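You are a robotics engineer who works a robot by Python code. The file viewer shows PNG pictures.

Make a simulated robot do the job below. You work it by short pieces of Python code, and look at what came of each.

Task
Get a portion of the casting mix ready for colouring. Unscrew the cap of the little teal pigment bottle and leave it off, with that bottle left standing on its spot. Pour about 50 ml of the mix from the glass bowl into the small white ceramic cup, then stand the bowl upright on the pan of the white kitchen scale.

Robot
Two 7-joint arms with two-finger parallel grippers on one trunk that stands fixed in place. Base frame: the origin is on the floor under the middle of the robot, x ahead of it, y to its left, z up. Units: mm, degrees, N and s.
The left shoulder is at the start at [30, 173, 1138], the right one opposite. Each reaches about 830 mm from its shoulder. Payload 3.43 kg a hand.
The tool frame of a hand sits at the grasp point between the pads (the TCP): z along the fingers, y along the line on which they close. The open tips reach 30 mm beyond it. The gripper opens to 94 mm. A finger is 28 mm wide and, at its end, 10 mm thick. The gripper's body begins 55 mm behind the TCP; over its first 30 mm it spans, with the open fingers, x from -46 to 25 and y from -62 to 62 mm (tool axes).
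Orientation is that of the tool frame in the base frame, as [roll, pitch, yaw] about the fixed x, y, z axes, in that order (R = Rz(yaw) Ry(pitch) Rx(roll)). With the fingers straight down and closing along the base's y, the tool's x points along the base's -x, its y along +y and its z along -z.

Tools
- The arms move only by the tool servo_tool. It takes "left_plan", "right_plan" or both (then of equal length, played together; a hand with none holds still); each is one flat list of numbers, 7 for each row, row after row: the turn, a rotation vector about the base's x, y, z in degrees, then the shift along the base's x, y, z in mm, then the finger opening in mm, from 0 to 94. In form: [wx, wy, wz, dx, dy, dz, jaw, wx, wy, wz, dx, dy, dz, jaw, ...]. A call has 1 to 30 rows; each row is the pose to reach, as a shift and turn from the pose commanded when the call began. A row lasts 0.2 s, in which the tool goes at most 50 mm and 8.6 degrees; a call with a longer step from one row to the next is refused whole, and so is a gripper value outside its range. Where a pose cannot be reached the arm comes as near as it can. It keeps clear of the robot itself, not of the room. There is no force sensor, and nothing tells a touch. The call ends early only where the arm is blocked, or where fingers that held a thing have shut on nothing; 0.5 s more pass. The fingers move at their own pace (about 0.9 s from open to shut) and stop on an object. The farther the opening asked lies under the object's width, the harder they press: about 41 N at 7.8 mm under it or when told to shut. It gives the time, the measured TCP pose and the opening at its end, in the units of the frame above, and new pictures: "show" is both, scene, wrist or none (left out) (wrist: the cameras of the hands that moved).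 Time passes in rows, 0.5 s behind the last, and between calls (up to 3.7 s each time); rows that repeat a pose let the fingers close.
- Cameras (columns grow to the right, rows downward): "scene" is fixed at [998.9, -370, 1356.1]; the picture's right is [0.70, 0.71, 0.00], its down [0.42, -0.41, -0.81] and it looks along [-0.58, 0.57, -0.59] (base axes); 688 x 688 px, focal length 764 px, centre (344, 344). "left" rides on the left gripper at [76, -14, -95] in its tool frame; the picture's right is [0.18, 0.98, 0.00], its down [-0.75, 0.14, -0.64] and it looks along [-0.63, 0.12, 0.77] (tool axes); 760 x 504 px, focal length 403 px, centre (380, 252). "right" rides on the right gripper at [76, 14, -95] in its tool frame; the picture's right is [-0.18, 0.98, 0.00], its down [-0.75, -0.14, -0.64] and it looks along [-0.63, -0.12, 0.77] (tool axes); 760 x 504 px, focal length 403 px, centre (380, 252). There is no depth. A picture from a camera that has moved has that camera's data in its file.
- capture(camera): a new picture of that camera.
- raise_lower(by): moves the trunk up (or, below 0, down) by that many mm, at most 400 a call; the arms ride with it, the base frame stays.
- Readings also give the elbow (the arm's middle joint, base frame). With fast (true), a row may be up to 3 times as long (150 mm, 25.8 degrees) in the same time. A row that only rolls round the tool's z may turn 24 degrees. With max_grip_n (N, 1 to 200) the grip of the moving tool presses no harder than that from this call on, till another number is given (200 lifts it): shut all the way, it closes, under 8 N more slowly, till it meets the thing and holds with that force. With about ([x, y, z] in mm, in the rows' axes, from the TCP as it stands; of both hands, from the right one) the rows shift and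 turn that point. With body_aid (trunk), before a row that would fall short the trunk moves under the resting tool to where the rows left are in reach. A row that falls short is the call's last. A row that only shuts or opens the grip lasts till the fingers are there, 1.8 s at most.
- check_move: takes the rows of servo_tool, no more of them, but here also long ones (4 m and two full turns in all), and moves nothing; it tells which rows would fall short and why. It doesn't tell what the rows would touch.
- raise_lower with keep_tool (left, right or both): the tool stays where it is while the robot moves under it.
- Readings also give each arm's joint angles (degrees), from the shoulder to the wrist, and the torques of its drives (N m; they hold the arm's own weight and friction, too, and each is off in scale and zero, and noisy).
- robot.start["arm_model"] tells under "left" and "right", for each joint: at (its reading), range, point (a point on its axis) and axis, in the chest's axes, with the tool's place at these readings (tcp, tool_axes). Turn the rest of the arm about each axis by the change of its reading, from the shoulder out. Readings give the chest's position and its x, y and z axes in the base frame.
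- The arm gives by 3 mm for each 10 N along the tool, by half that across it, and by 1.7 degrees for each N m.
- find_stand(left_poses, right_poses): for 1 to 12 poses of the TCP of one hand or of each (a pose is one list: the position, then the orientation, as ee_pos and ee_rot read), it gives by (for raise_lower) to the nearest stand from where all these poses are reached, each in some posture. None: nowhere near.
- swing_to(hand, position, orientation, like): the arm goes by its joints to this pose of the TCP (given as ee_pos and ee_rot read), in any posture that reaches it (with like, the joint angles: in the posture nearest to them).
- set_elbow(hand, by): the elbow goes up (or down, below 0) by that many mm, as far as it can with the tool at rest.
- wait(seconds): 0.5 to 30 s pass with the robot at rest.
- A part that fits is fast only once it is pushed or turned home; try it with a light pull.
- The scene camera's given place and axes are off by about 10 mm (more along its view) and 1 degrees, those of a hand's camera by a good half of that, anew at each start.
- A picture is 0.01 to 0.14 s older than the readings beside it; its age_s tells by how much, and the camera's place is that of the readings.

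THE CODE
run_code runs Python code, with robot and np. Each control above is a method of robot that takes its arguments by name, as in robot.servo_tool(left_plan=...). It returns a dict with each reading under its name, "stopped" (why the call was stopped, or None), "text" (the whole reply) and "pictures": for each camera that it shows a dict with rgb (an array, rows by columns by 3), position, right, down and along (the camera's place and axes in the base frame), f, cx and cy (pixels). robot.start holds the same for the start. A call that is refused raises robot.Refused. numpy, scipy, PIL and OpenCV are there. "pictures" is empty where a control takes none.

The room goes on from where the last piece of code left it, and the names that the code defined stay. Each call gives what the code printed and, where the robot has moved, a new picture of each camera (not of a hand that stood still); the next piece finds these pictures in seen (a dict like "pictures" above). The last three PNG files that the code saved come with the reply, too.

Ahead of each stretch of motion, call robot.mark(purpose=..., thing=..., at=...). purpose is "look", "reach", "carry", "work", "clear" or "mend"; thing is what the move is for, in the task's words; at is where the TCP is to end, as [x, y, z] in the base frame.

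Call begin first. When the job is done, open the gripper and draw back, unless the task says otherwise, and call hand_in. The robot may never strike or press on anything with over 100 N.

Request:
begin()

```text
The code runs in /workdir/runs/start0.
time_s: 0.0
left_ee_pos: [460.5, 363.8, 1095.0]
left_ee_rot: [180.0, 0.0, -179.9]
left_finger_gap: 94.1
left_joint angles: [13.7, 22.3, -3.2, 87.5, -19.8, 65.6, -9.1]
left_joint torques: [-4.01, -13.14, 2.12, -5.47, -0.05, 0.1, 0.03]
left_elbow: [181.3, 305.3, 1392.3]
right_ee_pos: [437.3, -121.8, 1136.1]
right_ee_rot: [-180.0, -0.1, 179.9]
right_finger_gap: 94.2
right_joint angles: [-15.6, 20.9, 0.8, 98.6, -21.1, 67.8, 25.7]
right_joint torques: [-4.42, -14.62, 2.44, -5.82, 0.0, -0.05, 0.03]
right_elbow: [174.0, -233.8, 1422.1]
trunk travel left (down, up): [-255.0, 155.0]
chest position: [-0.6, -1.3, 1138.0]
chest axes: [[1.0, -0.0002, 0.0], [0.0002, 1.0, 0.0], [0.0, 0.0, 1.0]]
at 0 s; pictures: scene, right, left
```

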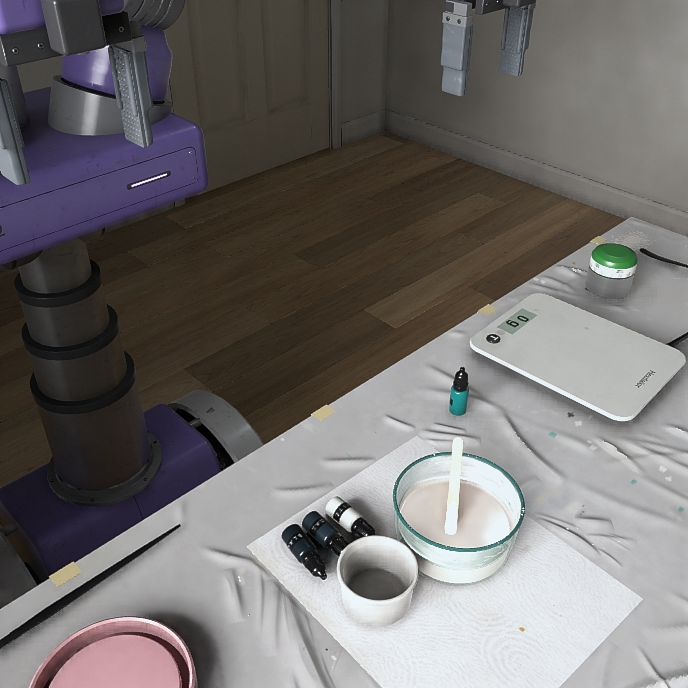

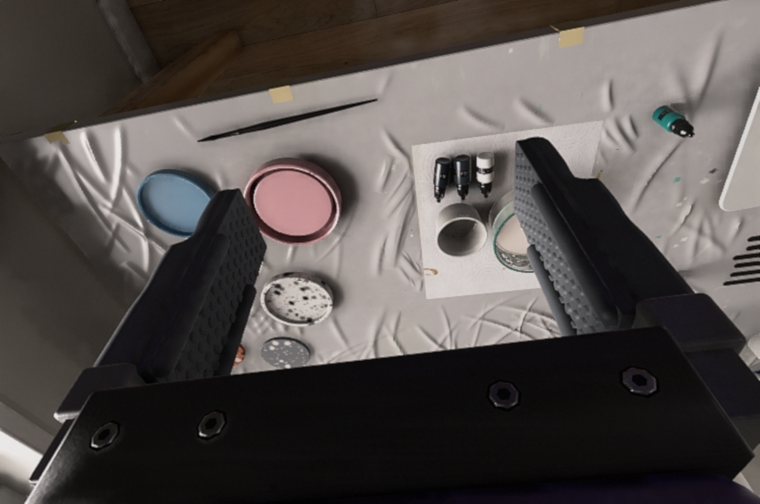

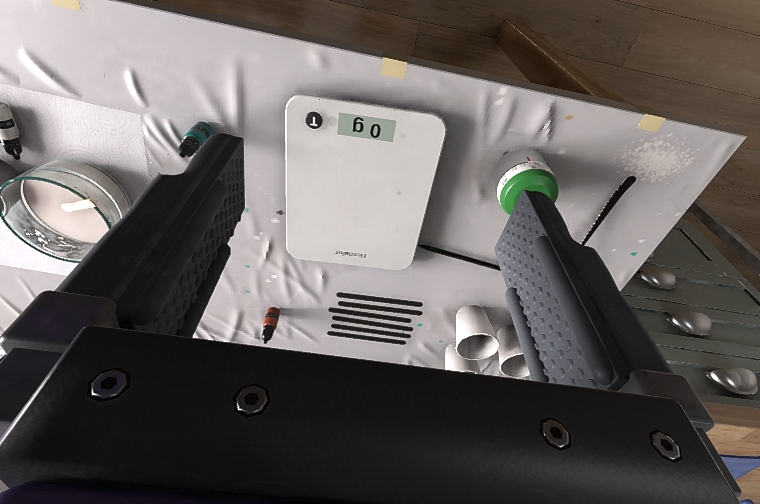

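```python
import json
from PIL import Image
S=robot.start
for k,v in S.items():
    if k!='pictures': print(k, v)
for c,p in S['pictures'].items():
    print(c,{k:(v if k!='rgb' else v.shape) for k,v in p.items()})
def crop(p,box,s,name):
    im=Image.fromarray(np.asarray(p['rgb']).astype(np.uint8)).crop(box)
    im=im.resize((im.width*s,im.height*s),Image.BICUBIC); im.save(name)
P0=S['pictures']
crop(P0['scene'],(320,420,550,650),5,'a.png')
crop(P0['scene'],(420,350,500,430),12,'b.png')
crop(P0['left'],(0,100,240,290),5,'c.png')
```

```text
stopped None
text time_s: 0.0
left_ee_pos: [460.5, 363.8, 1095.0]
left_ee_rot: [180.0, 0.0, -179.9]
left_finger_gap: 94.1
left_joint angles: [13.7, 22.3, -3.2, 87.5, -19.8, 65.6, -9.1]
left_joint torques: [-4.01, -13.14, 2.12, -5.47, -0.05, 0.1, 0.03]
left_elbow: [181.3, 305.3, 1392.3]
right_ee_pos: [437.3, -121.8, 1136.1]
right_ee_rot: [-180.0, -0.1, 179.9]
right_finger_gap: 94.2
right_joint angles: [-15.6, 20.9, 0.8, 98.6, -21.1, 67.8, 25.7]
right_joint torques: [-4.42, -14.62, 2.44, -5.82, 0.0, -0.05, 0.03]
right_elbow: [174.0, -233.8, 1422.1]
trunk travel left (down, up): [-255.0, 155.0]
chest position: [-0.6, -1.3, 1138.0]
chest axes: [[1.0, -0.0002, 0.0], [0.0002, 1.0, 0.0], [0.0, 0.0, 1.0]]
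time_s 0.0
left_ee_pos [460.5, 363.8, 1095.0]
left_ee_rot [180.0, 0.0, -179.9]
left_finger_gap 94.1
left_joint angles [13.7, 22.3, -3.2, 87.5, -19.8, 65.6, -9.1]
left_joint torques [-4.01, -13.14, 2.12, -5.47, -0.05, 0.1, 0.03]
left_elbow [181.3, 305.3, 1392.3]
right_ee_pos [437.3, -121.8, 1136.1]
right_ee_rot [-180.0, -0.1, 179.9]
right_finger_gap 94.2
right_joint angles [-15.6, 20.9, 0.8, 98.6, -21.1, 67.8, 25.7]
right_joint torques [-4.42, -14.62, 2.44, -5.82, 0.0, -0.05, 0.03]
right_elbow [174.0, -233.8, 1422.1]
trunk travel left (down, up) [-255.0, 155.0]
chest position [-0.6, -1.3, 1138.0]
chest axes [[1.0, -0.0002, 0.0], [0.0002, 1.0, 0.0], [0.0, 0.0, 1.0]]
arm_model {'left': {'at': [13.72, 22.35, -3.25, 87.5, -19.78, 65.57, -9.15], 'range': [[-129.0, 129.0], [-84.0, 118.0], [-147.0, 147.0], [2.0, 147.0], [-164.0, 164.0], [-115.0, 115.0], [-172.0, 172.0]], 'point': [[30.0, 119.2, -148.5], [30.0, 173.4, 0.0], [65.7, 212.3, 81.0], [180.5, 307.5, 254.2], [277.8, 335.3, 245.2], [459.7, 364.6, 161.5], [459.7, 364.6, 91.5]], 'axis': [[0.0, 0.3429, 0.9394], [-0.2371, 0.9126, -0.3331], [-0.3694, -0.4018, -0.8379], [-0.2876, 0.9068, -0.3081], [-0.8989, -0.1446, 0.4136], [-0.1588, 0.9873, 0.0001], [0.0, -0.0001, 1.0]], 'slides': [False, False, False, False, False, False, False], 'tcp': [459.7, 364.6, -43.5], 'tool_axes': [[-1.0, 0.0002, 0.0], [0.0002, 1.0, 0.0001], [0.0, 0.0001, -1.0]]}, 'right': {'at': [-15.6, 20.95, 0.79, 98.55, -21.13, 67.8, 25.7], 'range': [[-129.0, 129.0], [-84.0, 118.0], [-147.0, 147.0], [2.0, 147.0], [-164.0, 164.0], [-115.0, 115.0], [-172.0, 172.0]], 'point': [[30.0, -119.2, -148.5], [30.0, -173.4, 0.0], [63.3, -195.7, 88.0], [172.8, -234.4, 284.8], [269.1, -202.3, 279.5], [438.0, -121.2, 203.0], [438.0, -121.2, 133.0]], 'axis': [[0.0, 0.3429, -0.9394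], [-0.2689, 0.9048, 0.3303], [0.3443, -0.2299, 0.9103], [-0.2814, 0.8997, 0.3337], [0.8345, 0.4011, -0.3778], [-0.4332, 0.9013, -0.0001], [0.0001, -0.0001, -1.0]], 'slides': [False, False, False, False, False, False, False], 'tcp': [438.0, -121.2, -2.0], 'tool_axes': [[-1.0, 0.0004, -0.0001], [0.0004, 1.0, -0.0001], [0.0001, -0.0001, -1.0]]}}
scene {'position': array([ 998.9, -370. , 1356.1]), 'right': array([0.7005, 0.7137, 0.    ]), 'down': array([ 0.4192, -0.4114, -0.8093]), 'along': array([-0.5776,  0.5669, -0.5873]), 'f': 763.8, 'cx': 344.0, 'cy': 344.0, 'age_s': 0.129, 'rgb': (688, 688, 3)}
right {'position': array([ 361.3, -106.5, 1230.6]), 'right': array([ 1.841e-01,  9.829e-01, -3.000e-04]), 'down': array([ 0.7545, -0.1412,  0.6411]), 'along': array([ 0.63  , -0.1183, -0.7675]), 'f': 403.0, 'cx': 380.0, 'cy': 252.0, 'age_s': 0.028, 'rgb': (504, 760, 3)}
left {'position': array([ 383.9,  351.4, 1189.7]), 'right': array([-1.831e-01,  9.831e-01, -4.000e-04]), 'down': array([0.7538, 0.1407, 0.6419]), 'along': array([ 0.6312,  0.1172, -0.7668]), 'f': 403.0, 'cx': 380.0, 'cy': 252.0, 'age_s': 0.023, 'rgb': (504, 760, 3)}
at 0 s; pictures: a.png, b.png, c.png
```

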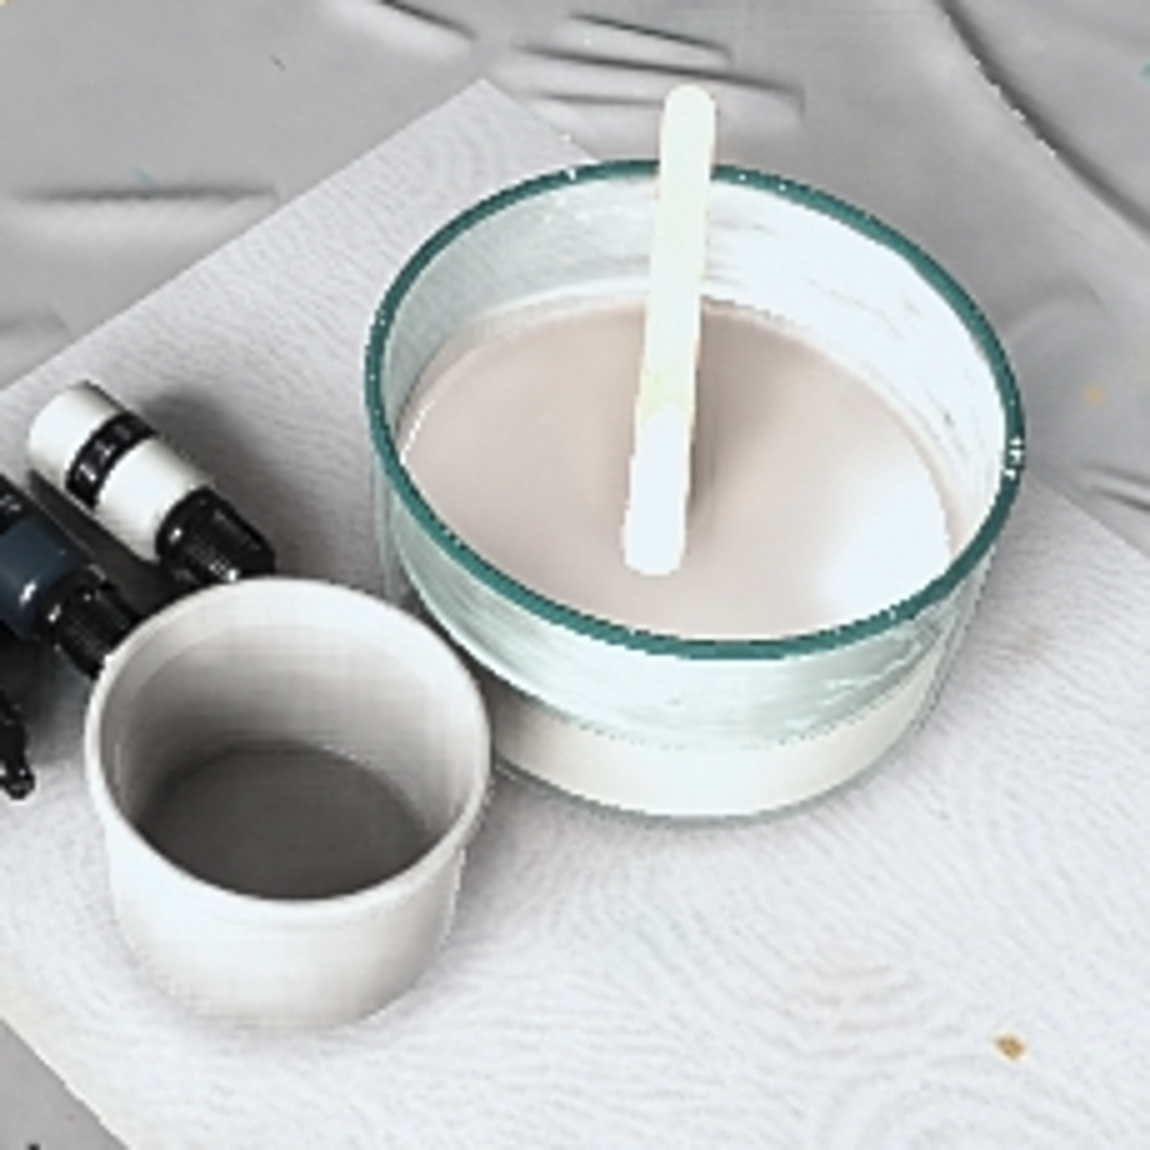

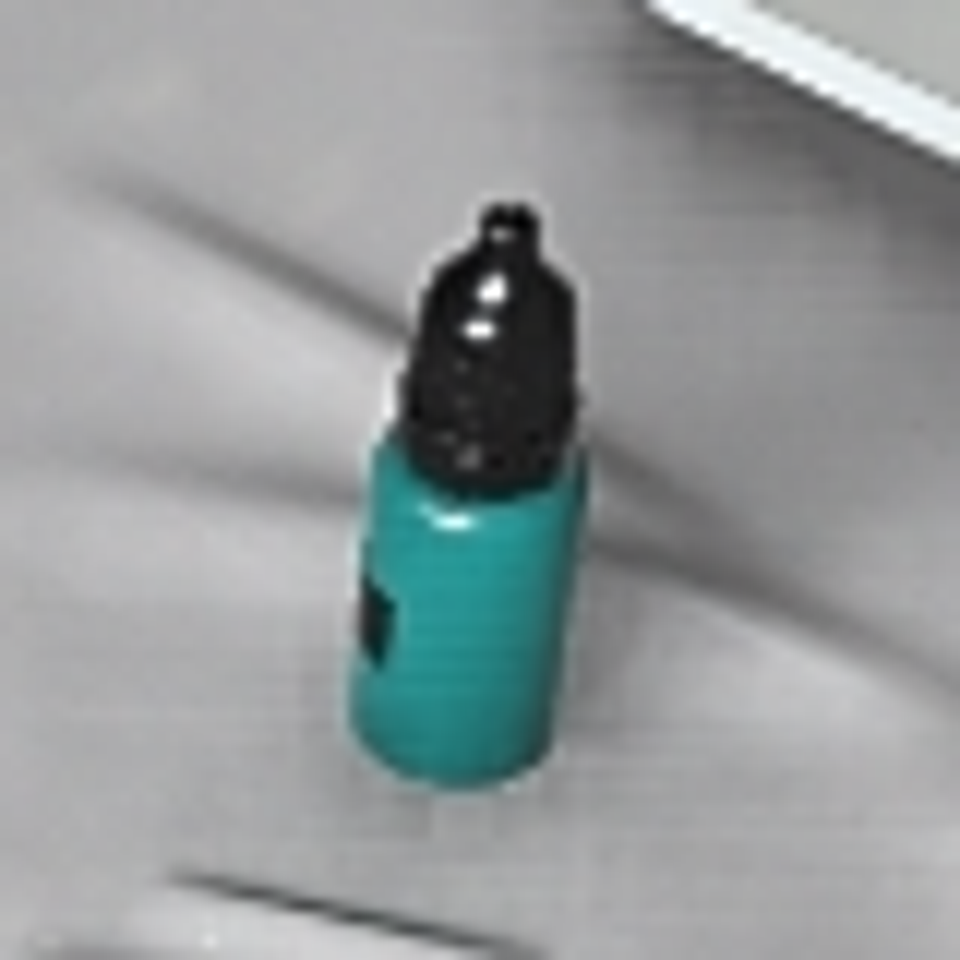

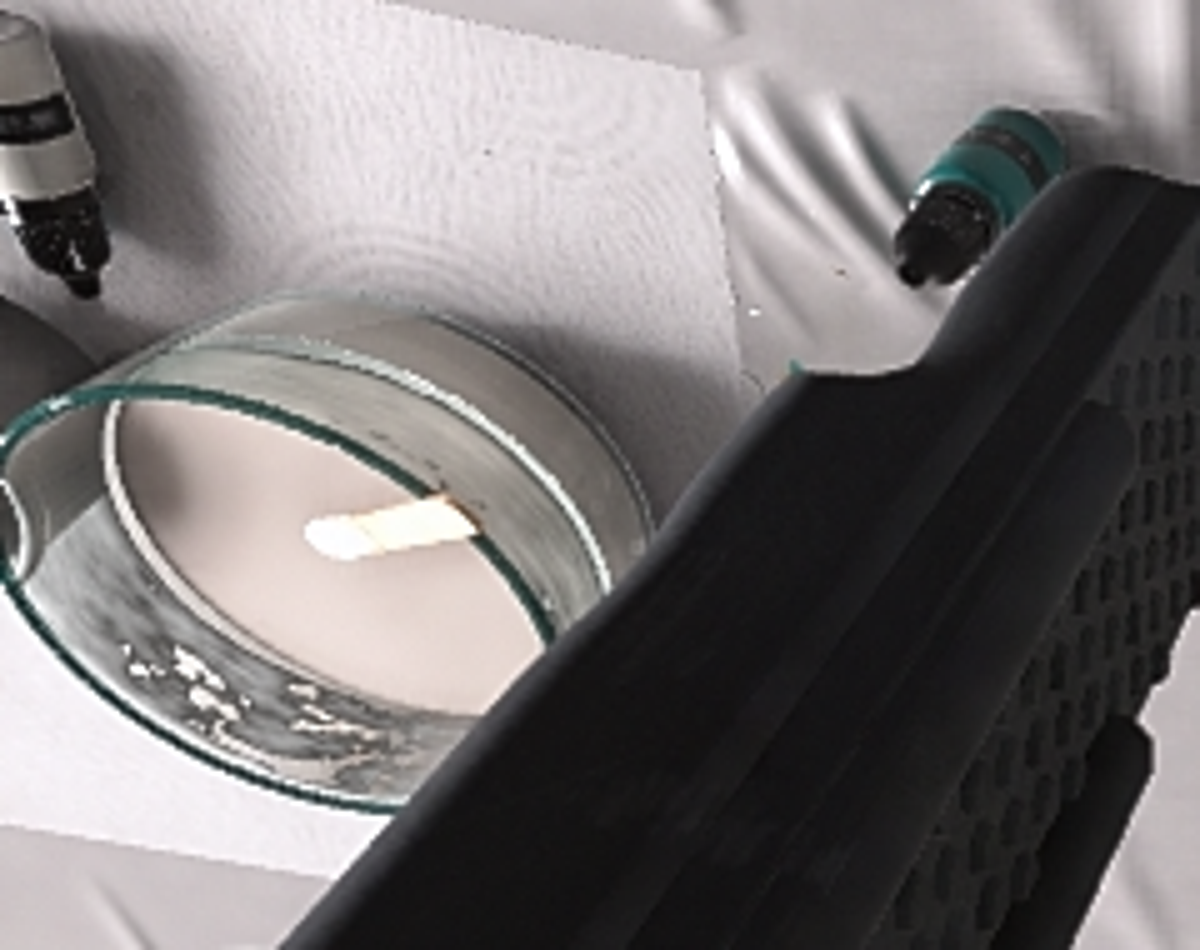

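```python
from PIL import ImageDraw
def crop(p,box,s,name,step=None,gamma=1.0,pts=None):
    a=np.asarray(p['rgb'] if isinstance(p,dict) else p).astype(np.float32)
    if gamma!=1: a=255*(a/255)**gamma
    im=Image.fromarray(a.astype(np.uint8)).crop(box)
    im=im.resize((int(im.width*s),int(im.height*s)),Image.BICUBIC)
    d=ImageDraw.Draw(im)
    if step:
        for x in range((box[0]//step+1)*step,box[2],step):
            d.line([((x-box[0])*s,0),((x-box[0])*s,10)],fill=(255,0,0)); d.text(((x-box[0])*s+2,10),str(x),fill=(255,0,0))
        for y in range((box[1]//step+1)*step,box[3],step):
            d.line([(0,(y-box[1])*s),(10,(y-box[1])*s)],fill=(255,0,0)); d.text((12,(y-box[1])*s-5),str(y),fill=(255,0,0))
    if pts is not None:
        for q in pts:
            x=(q[0]-box[0])*s;y=(q[1]-box[1])*s
            d.ellipse([x-1.5,y-1.5,x+1.5,y+1.5],fill=(255,0,0))
    im.save(name)
crop(P0['right'],(400,0,760,320),3.5,'a.png',20)
crop(P0['scene'],(400,200,688,540),4,'b.png',20)
crop(P0['left'],(0,0,460,340),3,'c.png',20)
```

```text
at 0 s; pictures: a.png, b.png, c.png
```

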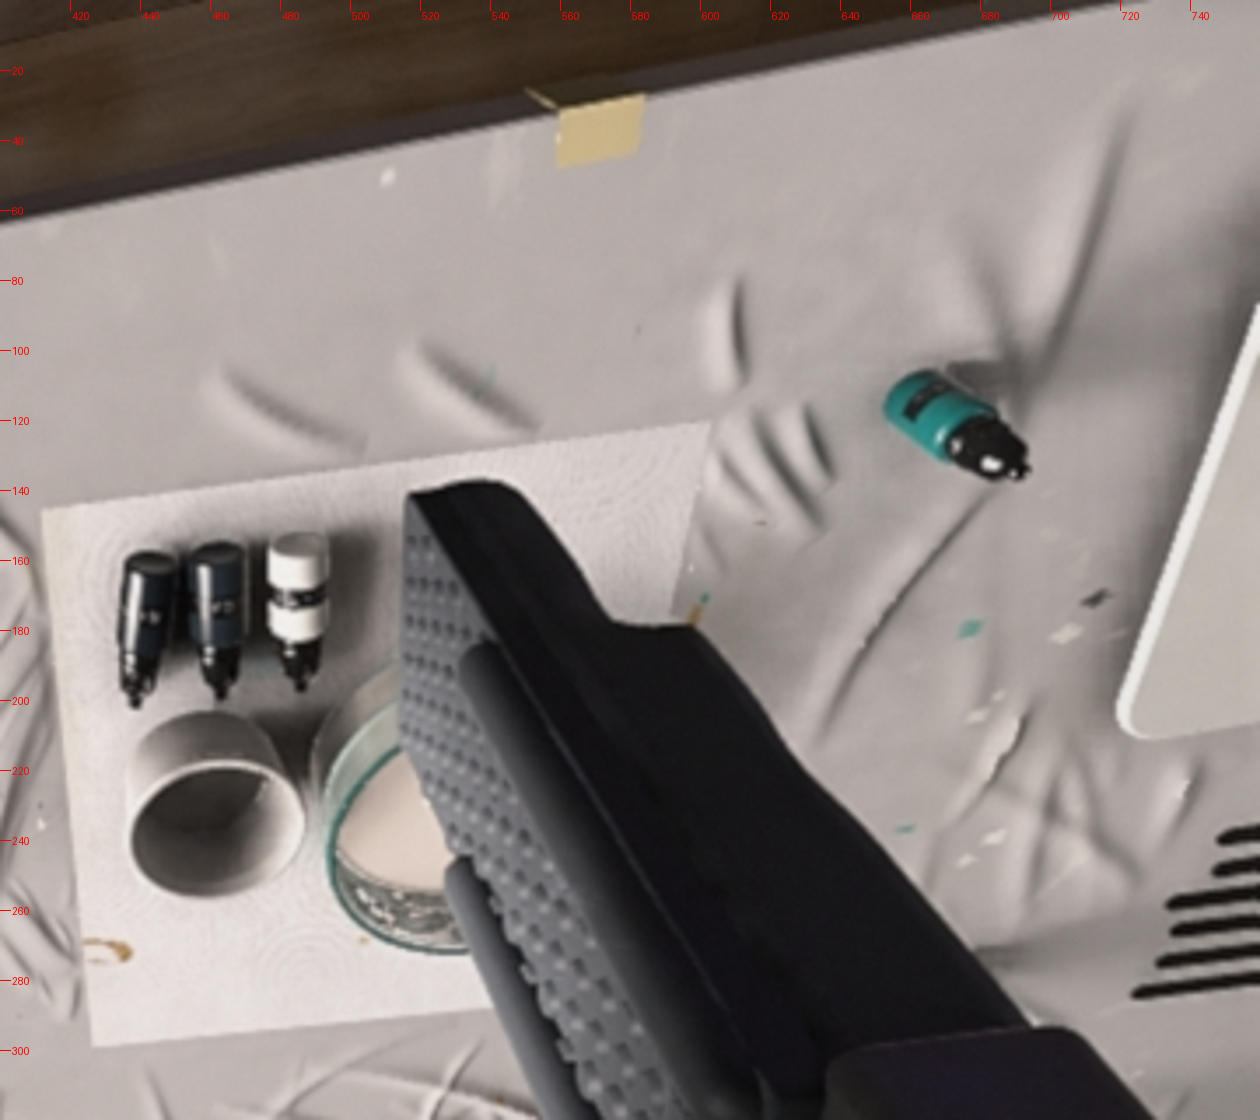

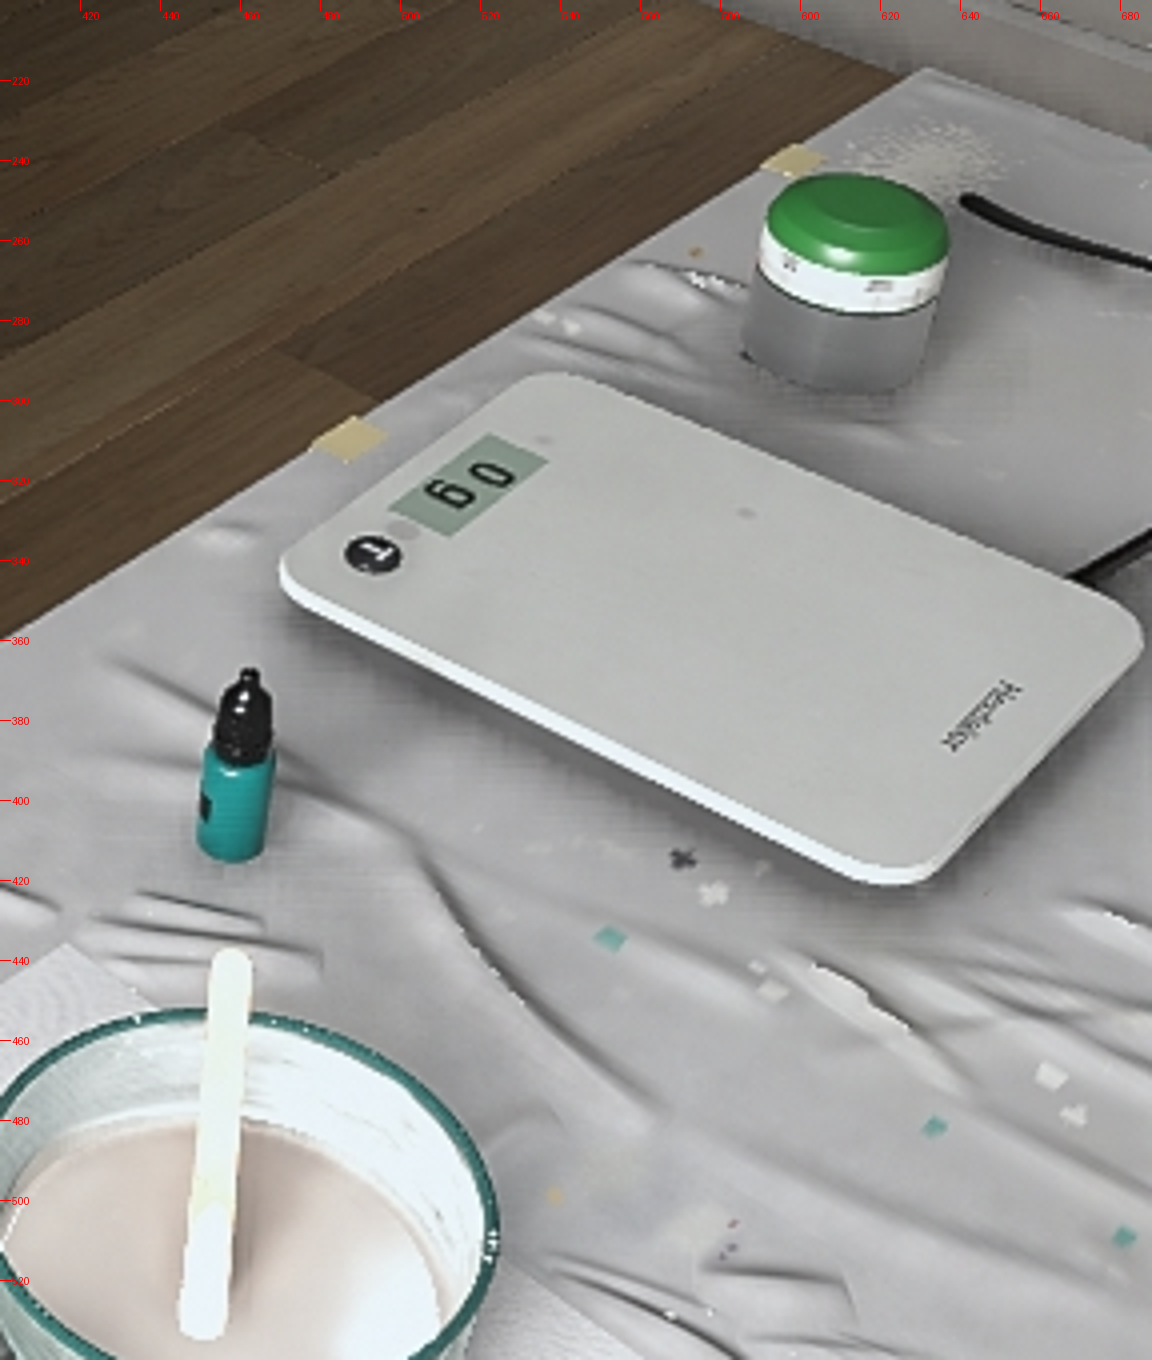

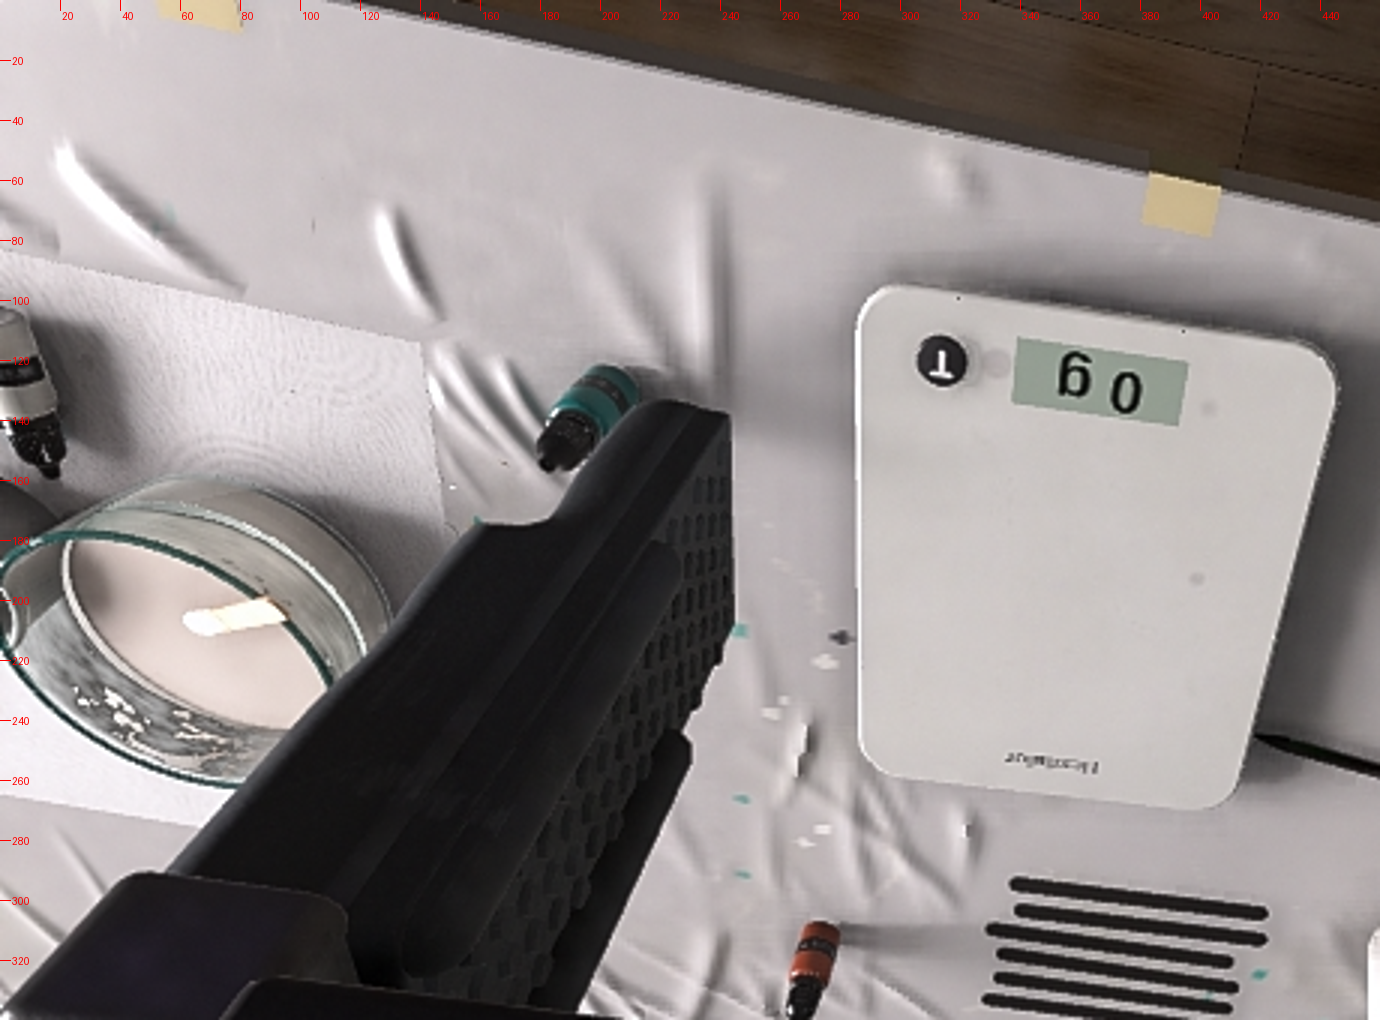

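```python
from scipy.spatial.transform import Rotation as Ro
from scipy.optimize import least_squares
np.set_printoptions(precision=2,suppress=True,linewidth=160)
def Rm(rpy): return Ro.from_euler('xyz',rpy,degrees=True).as_matrix()
def rpy(R): return Ro.from_matrix(R).as_euler('xyz',degrees=True)
# camera correction in its own frame: t (mm), r (deg)
CAL={'scene':np.zeros(6),'left':np.zeros(6),'right':np.zeros(6)}
def camRT(p,c,cal=None):
    cal=(cal or CAL)[c]
    R=np.array([p['right'],p['down'],p['along']]).T
    U,_,Vt=np.linalg.svd(R);R=U@Vt
    return R@Ro.from_rotvec(np.radians(cal[3:])).as_matrix(), np.array(p['position'])+R@cal[:3]
def proj(p,c,X,cal=None):
    R,t=camRT(p,c,cal); q=(np.asarray(X,float)-t)@R
    return np.stack([p['cx']+p['f']*q[...,0]/q[...,2],p['cy']+p['f']*q[...,1]/q[...,2]],-1)
def ray(p,c,uv,cal=None):
    R,t=camRT(p,c,cal); uv=np.asarray(uv,float)
    d=np.stack([(uv[...,0]-p['cx'])/p['f'],(uv[...,1]-p['cy'])/p['f'],np.ones(uv.shape[:-1])],-1)@R.T
    return t,d/np.linalg.norm(d,axis=-1,keepdims=True)
def onz(p,c,uv,z,cal=None):
    t,d=ray(p,c,uv,cal); return t+d*((z-t[2])/d[...,2])[...,None]
def tri(obs):
    A=np.zeros((3,3));b=np.zeros(3)
    for p,c,uv in obs:
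        t,d=ray(p,c,uv);M=np.eye(3)-np.outer(d,d);A+=M;b+=M@t
    X=np.linalg.solve(A,b); return X,[np.round(proj(p,c,X)-uv,1) for p,c,uv in obs]
V={'s0':(P0['scene'],'scene'),'r0':(P0['right'],'right'),'l0':(P0['left'],'left')}
PT={
'dcross':(1,{'s0':(570.5,414.5),'r0':(713.4,170.9),'l0':(280.3,212.3)}),
'wcross':(1,{'s0':(578,423.3),'r0':(704.6,180.9),'l0':(274.7,220.3)}),
'teal1':(1,{'s0':(552.8,434.5),'r0':(677.1,179.4),'l0':(246.0,210)}),
'teal2':(1,{'s0':(633.8,481.8),'r0':(658.6,236.9),'l0':(247,266.3)}),
'white2':(1,{'s0':(662.5,469),'r0':(684.3,238.9),'l0':(274,276.3)}),
'pc1':(1,{'s0':(417,435.6),'r0':(603.1,120.3),'l0':(140.4,114.4)}),
'pc2':(1,{'s0':(247,546),'r0':(411.7,145.1)}),
'tape2':(1,{'s0':(322.5,411.7),'r0':(571.4,37.4)}),
'tape3':(1,{'s0':(487.5,309.8),'l0':(393.7,68.3)}),
'tape1':(1,{'s0':(65,574),'r0':(280.5,94.5)}),
'tape4':(1,{'s0':(598.5,240),'l0':(651.5,123)}),
'corner':(1,{'s0':(631.5,217),'l0':(747,137)}),
'orange':(1,{'s0':(522,629.4),'r0':(503.9,268.7)}),
'orange2':(1,{'s0':(574,263),'l0':(569,117.5)}),
'T':(0,{'s0':(493.3,338.6),'l0':(314,120.3)}),
'dot':(0,{'s0':(586.5,328.3),'l0':(399,193)}),
'dispA':(0,{'s0':(512.8,334),'l0':(337.3,134.2)}),
'dispB':(0,{'s0':(537.2,315.3),'l0':(392.7,142)}),
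'tip':(0,{'s0':(462.5,368.3),'r0':(692.5,134),'l0':(182,155)}),
}
EXTRA=[]  # functions(cal)->residuals
def bundle(verbose=True):
    global CAL,ZT,X3
    names=list(PT)
    x0=np.concatenate([CAL['scene'],CAL['left'],CAL['right'],[800]]+[tri([(V[v][0],V[v][1],uv) for v,uv in PT[n][1].items()])[0] for n in names])
    def f(x):
        cal={'scene':x[:6],'left':x[6:12],'right':x[12:18]}
        r=[x[:6]/np.array([6,6,10,.6,.6,.6]),x[6:12]/np.array([3.5,3.5,5,.35,.35,.35]),x[12:18]/np.array([3.5,3.5,5,.35,.35,.35])]
        for i,n in enumerate(names):
            X=x[19+3*i:22+3*i]
            if PT[n][0]: r.append([(X[2]-x[18])/0.7])
            for v,uv in PT[n][1].items(): r.append((proj(V[v][0],V[v][1],X,cal)-uv)/0.6)
        for e in EXTRA: r.append(e(cal))
        return np.concatenate(r)
    s=least_squares(f,x0,loss='soft_l1',f_scale=2);x=s.x
    CAL={'scene':x[:6],'left':x[6:12],'right':x[12:18]};ZT=x[18]
    X3={n:x[19+3*i:22+3*i] for i,n in enumerate(names)}
    sd=np.sqrt(np.diag(np.linalg.inv(s.jac.T@s.jac)))
    print(CAL,'ZT',ZT,sd[:19])
    if verbose:
        for i,n in enumerate(names): print(n,X3[n],sd[19+3*i:22+3*i],{v:np.round(proj(V[v][0],V[v][1],X3[n])-uv,1).tolist() for v,uv in PT[n][1].items()})
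bundle()
crop(P0['scene'],(420,0,560,110),8,'a.png',10)
crop(P0['scene'],(0,0,180,200),6,'b.png',10)
crop(P0['left'],(0,100,760,504),2,'c.png',20,gamma=0.5)
```

```text
{'scene': array([-5.57,  3.92,  8.76, -0.4 , -0.17, -0.29]), 'left': array([ 1.16,  0.69,  1.81, -0.03,  0.  , -0.55]), 'right': array([-0.06,  1.51, -2.42, -0.09,  0.12,  0.39])} ZT 758.9632702185128 [4.43 4.32 6.89 0.14 0.27 0.19 3.35 2.85 3.53 0.23 0.26 0.23 3.   2.78 3.56 0.23 0.23 0.23 4.96]
dcross [699.33 279.99 758.95] [4.09 3.63 4.96] {'s0': [-0.0, 0.1], 'r0': [0.1, -0.1], 'l0': [-0.0, 0.1]}
wcross [713.46 273.29 758.92] [4.16 3.61 4.97] {'s0': [-0.0, -0.1], 'r0': [-0.0, 0.0], 'l0': [0.0, 0.1]}
teal1 [704.09 236.51 758.91] [4.07 3.43 4.97] {'s0': [-0.0, 0.1], 'r0': [0.2, 0.1], 'l0': [-0.1, -0.1]}
teal2 [803.42 236.18 758.9 ] [4.7  3.57 4.99] {'s0': [-0.1, -0.0], 'r0': [0.0, 0.1], 'l0': [0.0, 0.0]}
white2 [815.33 275.11 758.97] [4.82 3.77 4.99] {'s0': [-0.1, -0.1], 'r0': [-0.1, 0.3], 'l0': [0.2, -0.1]}
pc1 [599.5  125.75 758.76] [3.46 3.03 4.98] {'s0': [0.0, 0.2], 'r0': [0.3, -0.3], 'l0': [-0.3, 0.3]}
pc2 [ 587.76 -106.31  758.76] [3.48 3.27 4.97] {'s0': [-0.2, -0.1], 'r0': [0.2, 0.2]}
tape2 [497.71  76.84 759.49] [3.14 2.89 5.01] {'s0': [0.5, 0.3], 'r0': [-0.3, -0.4]}
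tape3 [499.79 386.14 759.03] [3.47 4.07 4.97] {'s0': [0.2, 0.0], 'l0': [-0.1, -0.1]}
tape1 [ 496.61 -246.8   758.89] [3.42 4.08 4.97] {'s0': [-0.0, -0.0], 'r0': [0.0, 0.0]}
tape4 [500.77 674.25 759.16] [4.11 6.8  5.01] {'s0': [0.1, 0.2], 'l0': [0.0, -0.1]}
corner [495.01 788.53 758.72] [4.41 8.2  5.02] {'s0': [-0.0, -0.5], 'l0': [-0.1, 0.0]}
orange [823.54   8.56 759.06] [4.75 3.2  4.98] {'s0': [0.1, -0.0], 'r0': [-0.1, -0.2]}
orange2 [512.67 583.42 758.99] [3.91 5.8  5.  ] {'s0': [-0.1, 0.1], 'l0': [0.1, 0.1]}
T [560.91 313.88 778.14] [3.5  3.61 4.83] {'s0': [0.0, -0.0], 'l0': [-0.0, -0.0]}
dot [630.37 420.55 777.17] [3.97 4.33 4.84] {'s0': [0.0, -0.0], 'l0': [-0.0, -0.0]}
dispA [571.73 339.86 777.86] [3.58 3.76 4.83] {'s0': [-0.3, 0.1], 'l0': [0.1, 0.2]}
dispB [568.84 399.63 777.37] [3.67 4.15 4.85] {'s0': [0.1, -0.0], 'l0': [-0.1, -0.1]}
tip [603.21 192.32 820.82] [3.45 3.08 4.48] {'s0': [-0.1, -0.3], 'r0': [-0.2, 0.3], 'l0': [0.2, -0.2]}
at 0 s; pictures: a.png, b.png, c.png
```

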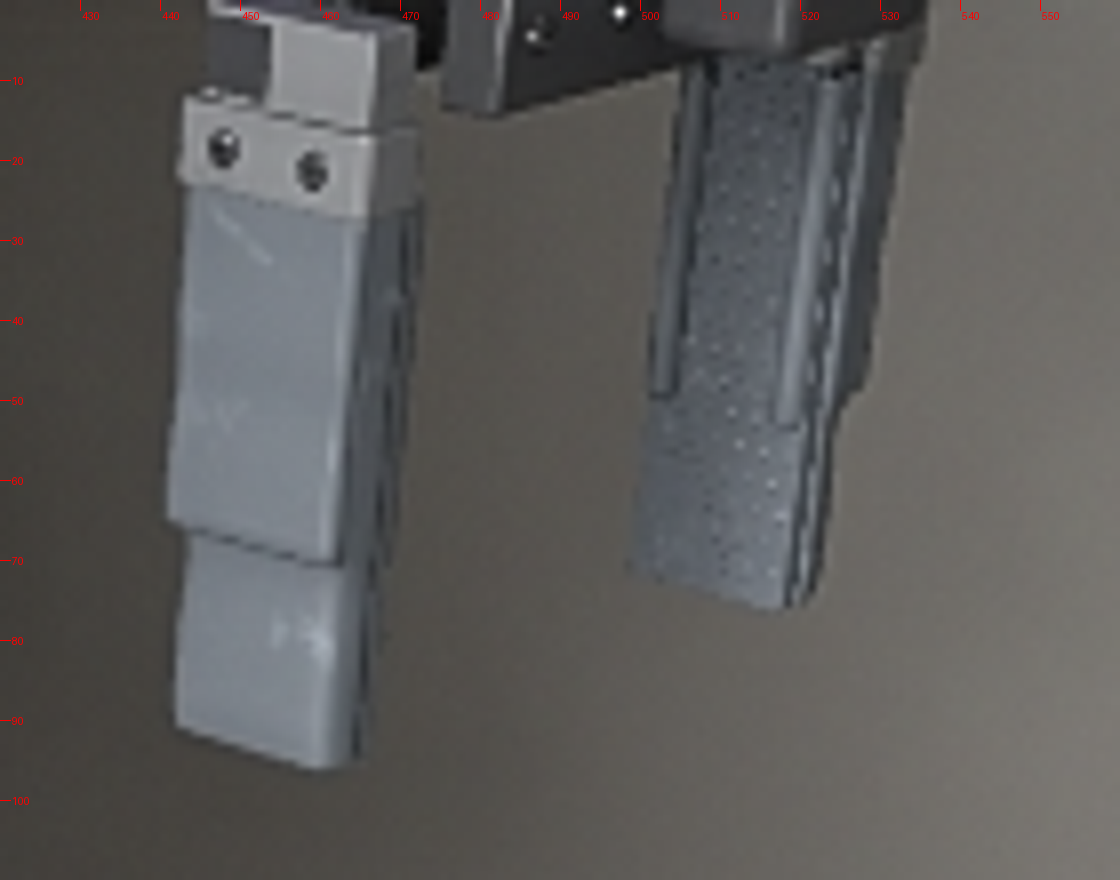

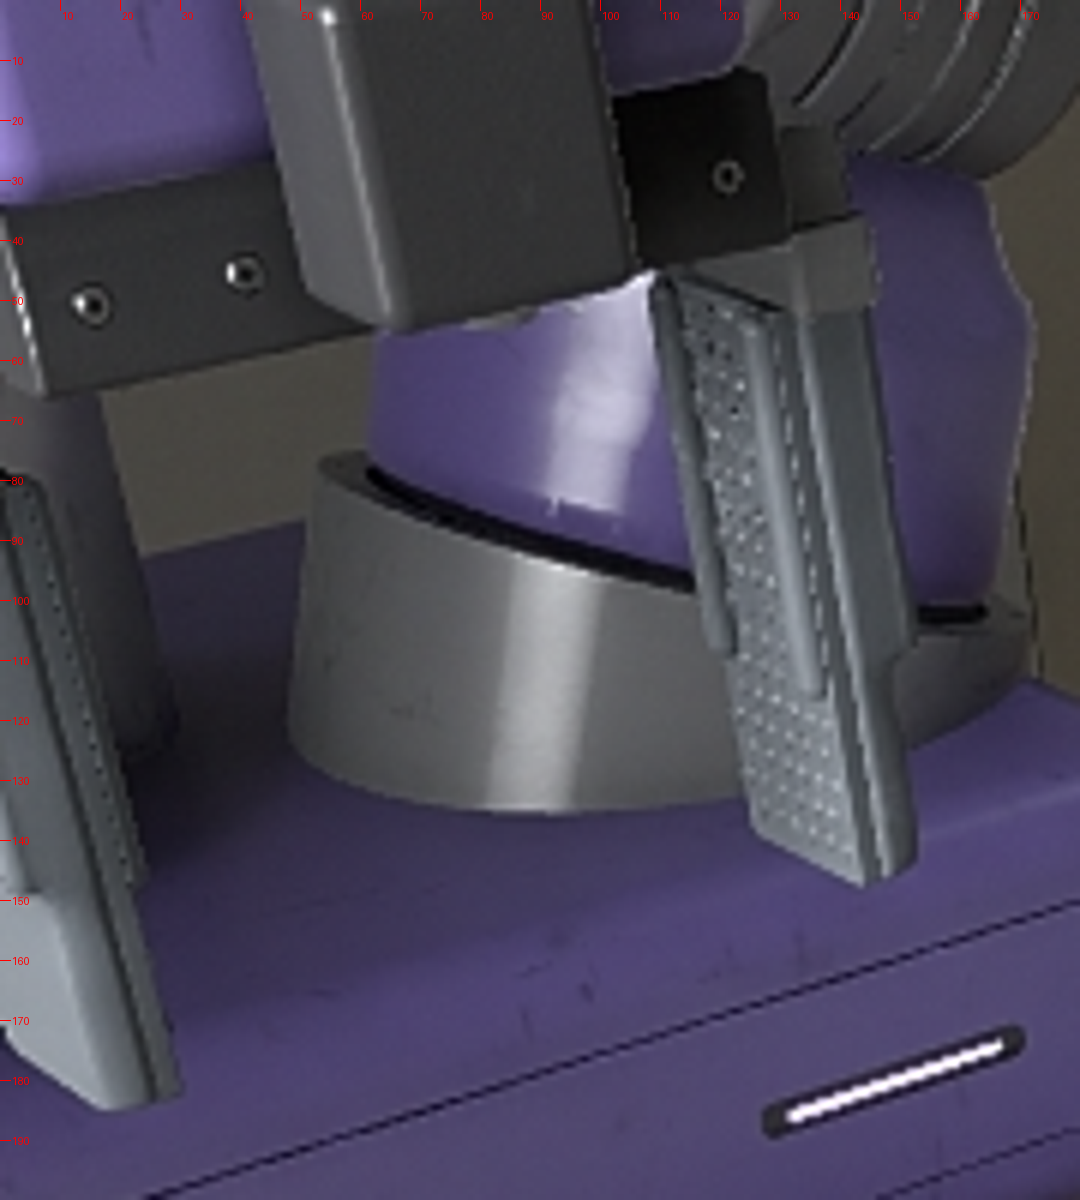

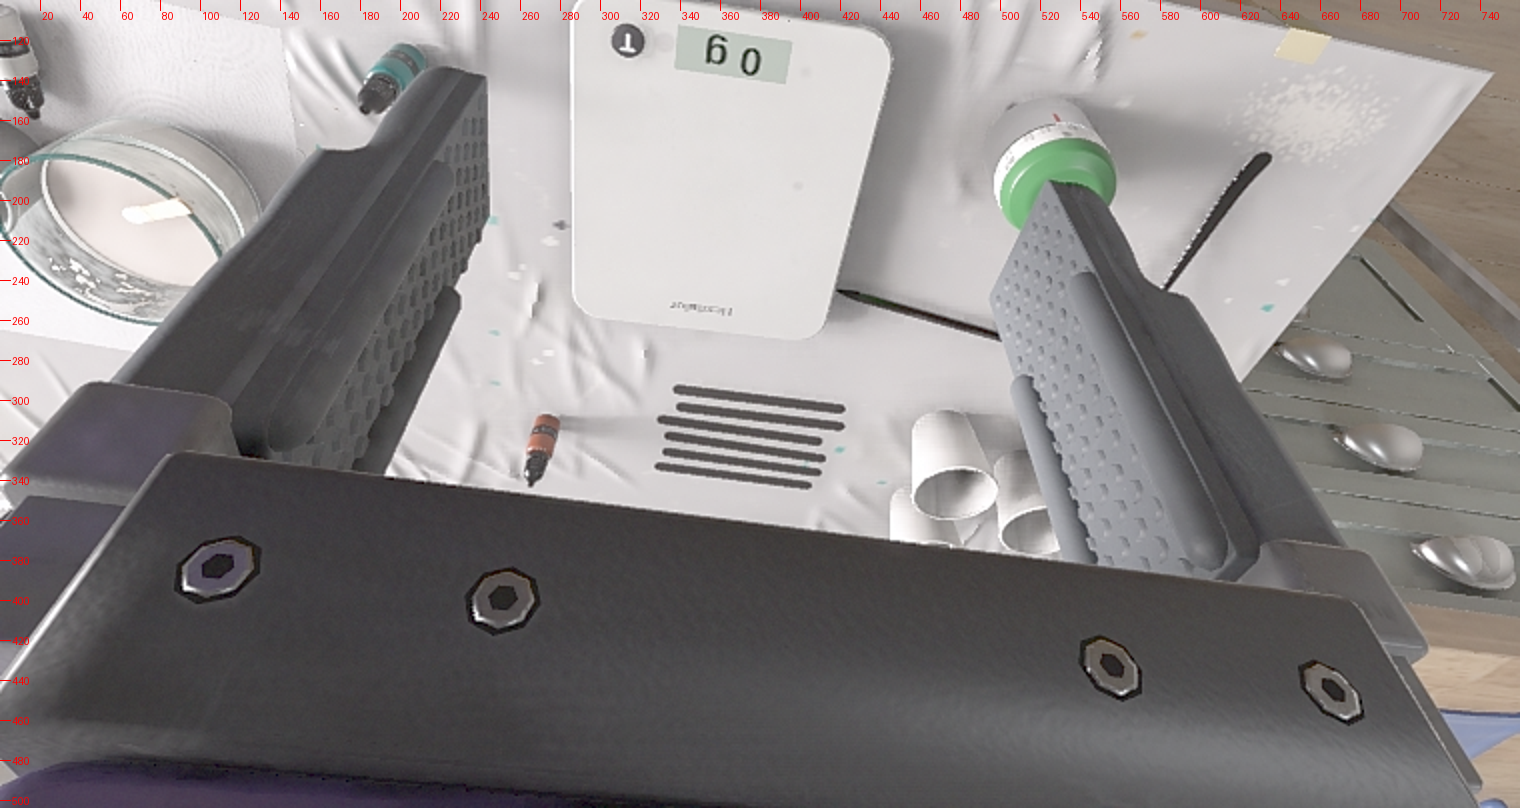

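```python
def T(S,h): return Rm(S[h+'_ee_rot']),np.array(S[h+'_ee_pos'])
FO=[('l0','left',(14,-47,30),(243,137.5)),('l0','left',(-14,-47,30),(245,207.5)),('l0','left',(14,47,30),(523.5,190)),('l0','left',(-14,47,30),(494.5,249)),
('r0','right',(14,47,30),(516.3,141)),('r0','right',(-14,47,30),(514,210)),('r0','right',(14,-47,30),(238.5,189)),('r0','right',(-14,-47,30),(267,246)),
('s0','left',(14,47,30),(498.7,71)),('s0','left',(-14,47,30),(517.5,76.2)),('s0','left',(-14,-47,30),(465.5,94.2)),
('s0','right',(14,47,30),(125.5,138)),('s0','right',(-14,47,30),(143.8,147.7)),('s0','right',(-14,-47,30),(30.5,182))]
def showFO():
  for v,h,q,uv in FO:
    R,t=T(S,h);print(v,h,q,uv,proj(V[v][0],V[v][1],R@np.array(q)+t)-uv)
showFO()
crop(P0['right'],(0,100,760,504),2,'c.png',20,gamma=0.5)
```

```text
l0 left (14, -47, 30) (243, 137.5) [-7.18 -6.69]
l0 left (-14, -47, 30) (245, 207.5) [-6.31 -4.38]
l0 left (14, 47, 30) (523.5, 190) [-11.13  -9.54]
l0 left (-14, 47, 30) (494.5, 249) [-10.44  -6.79]
r0 right (14, 47, 30) (516.3, 141) [-8.83 -8.37]
r0 right (-14, 47, 30) (514, 210) [-7.58 -7.23]
r0 right (14, -47, 30) (238.5, 189) [ 1.19 -8.94]
r0 right (-14, -47, 30) (267, 246) [ 1.04 -5.69]
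s0 left (14, 47, 30) (498.7, 71) [-5.26  2.18]
s0 left (-14, 47, 30) (517.5, 76.2) [-4.91  2.23]
s0 left (-14, -47, 30) (465.5, 94.2) [-2.79  2.49]
s0 right (14, 47, 30) (125.5, 138) [-2.17  2.64]
s0 right (-14, 47, 30) (143.8, 147.7) [-2.27  2.42]
s0 right (-14, -47, 30) (30.5, 182) [1.47 2.05]
at 0 s; pictures: c.png
```

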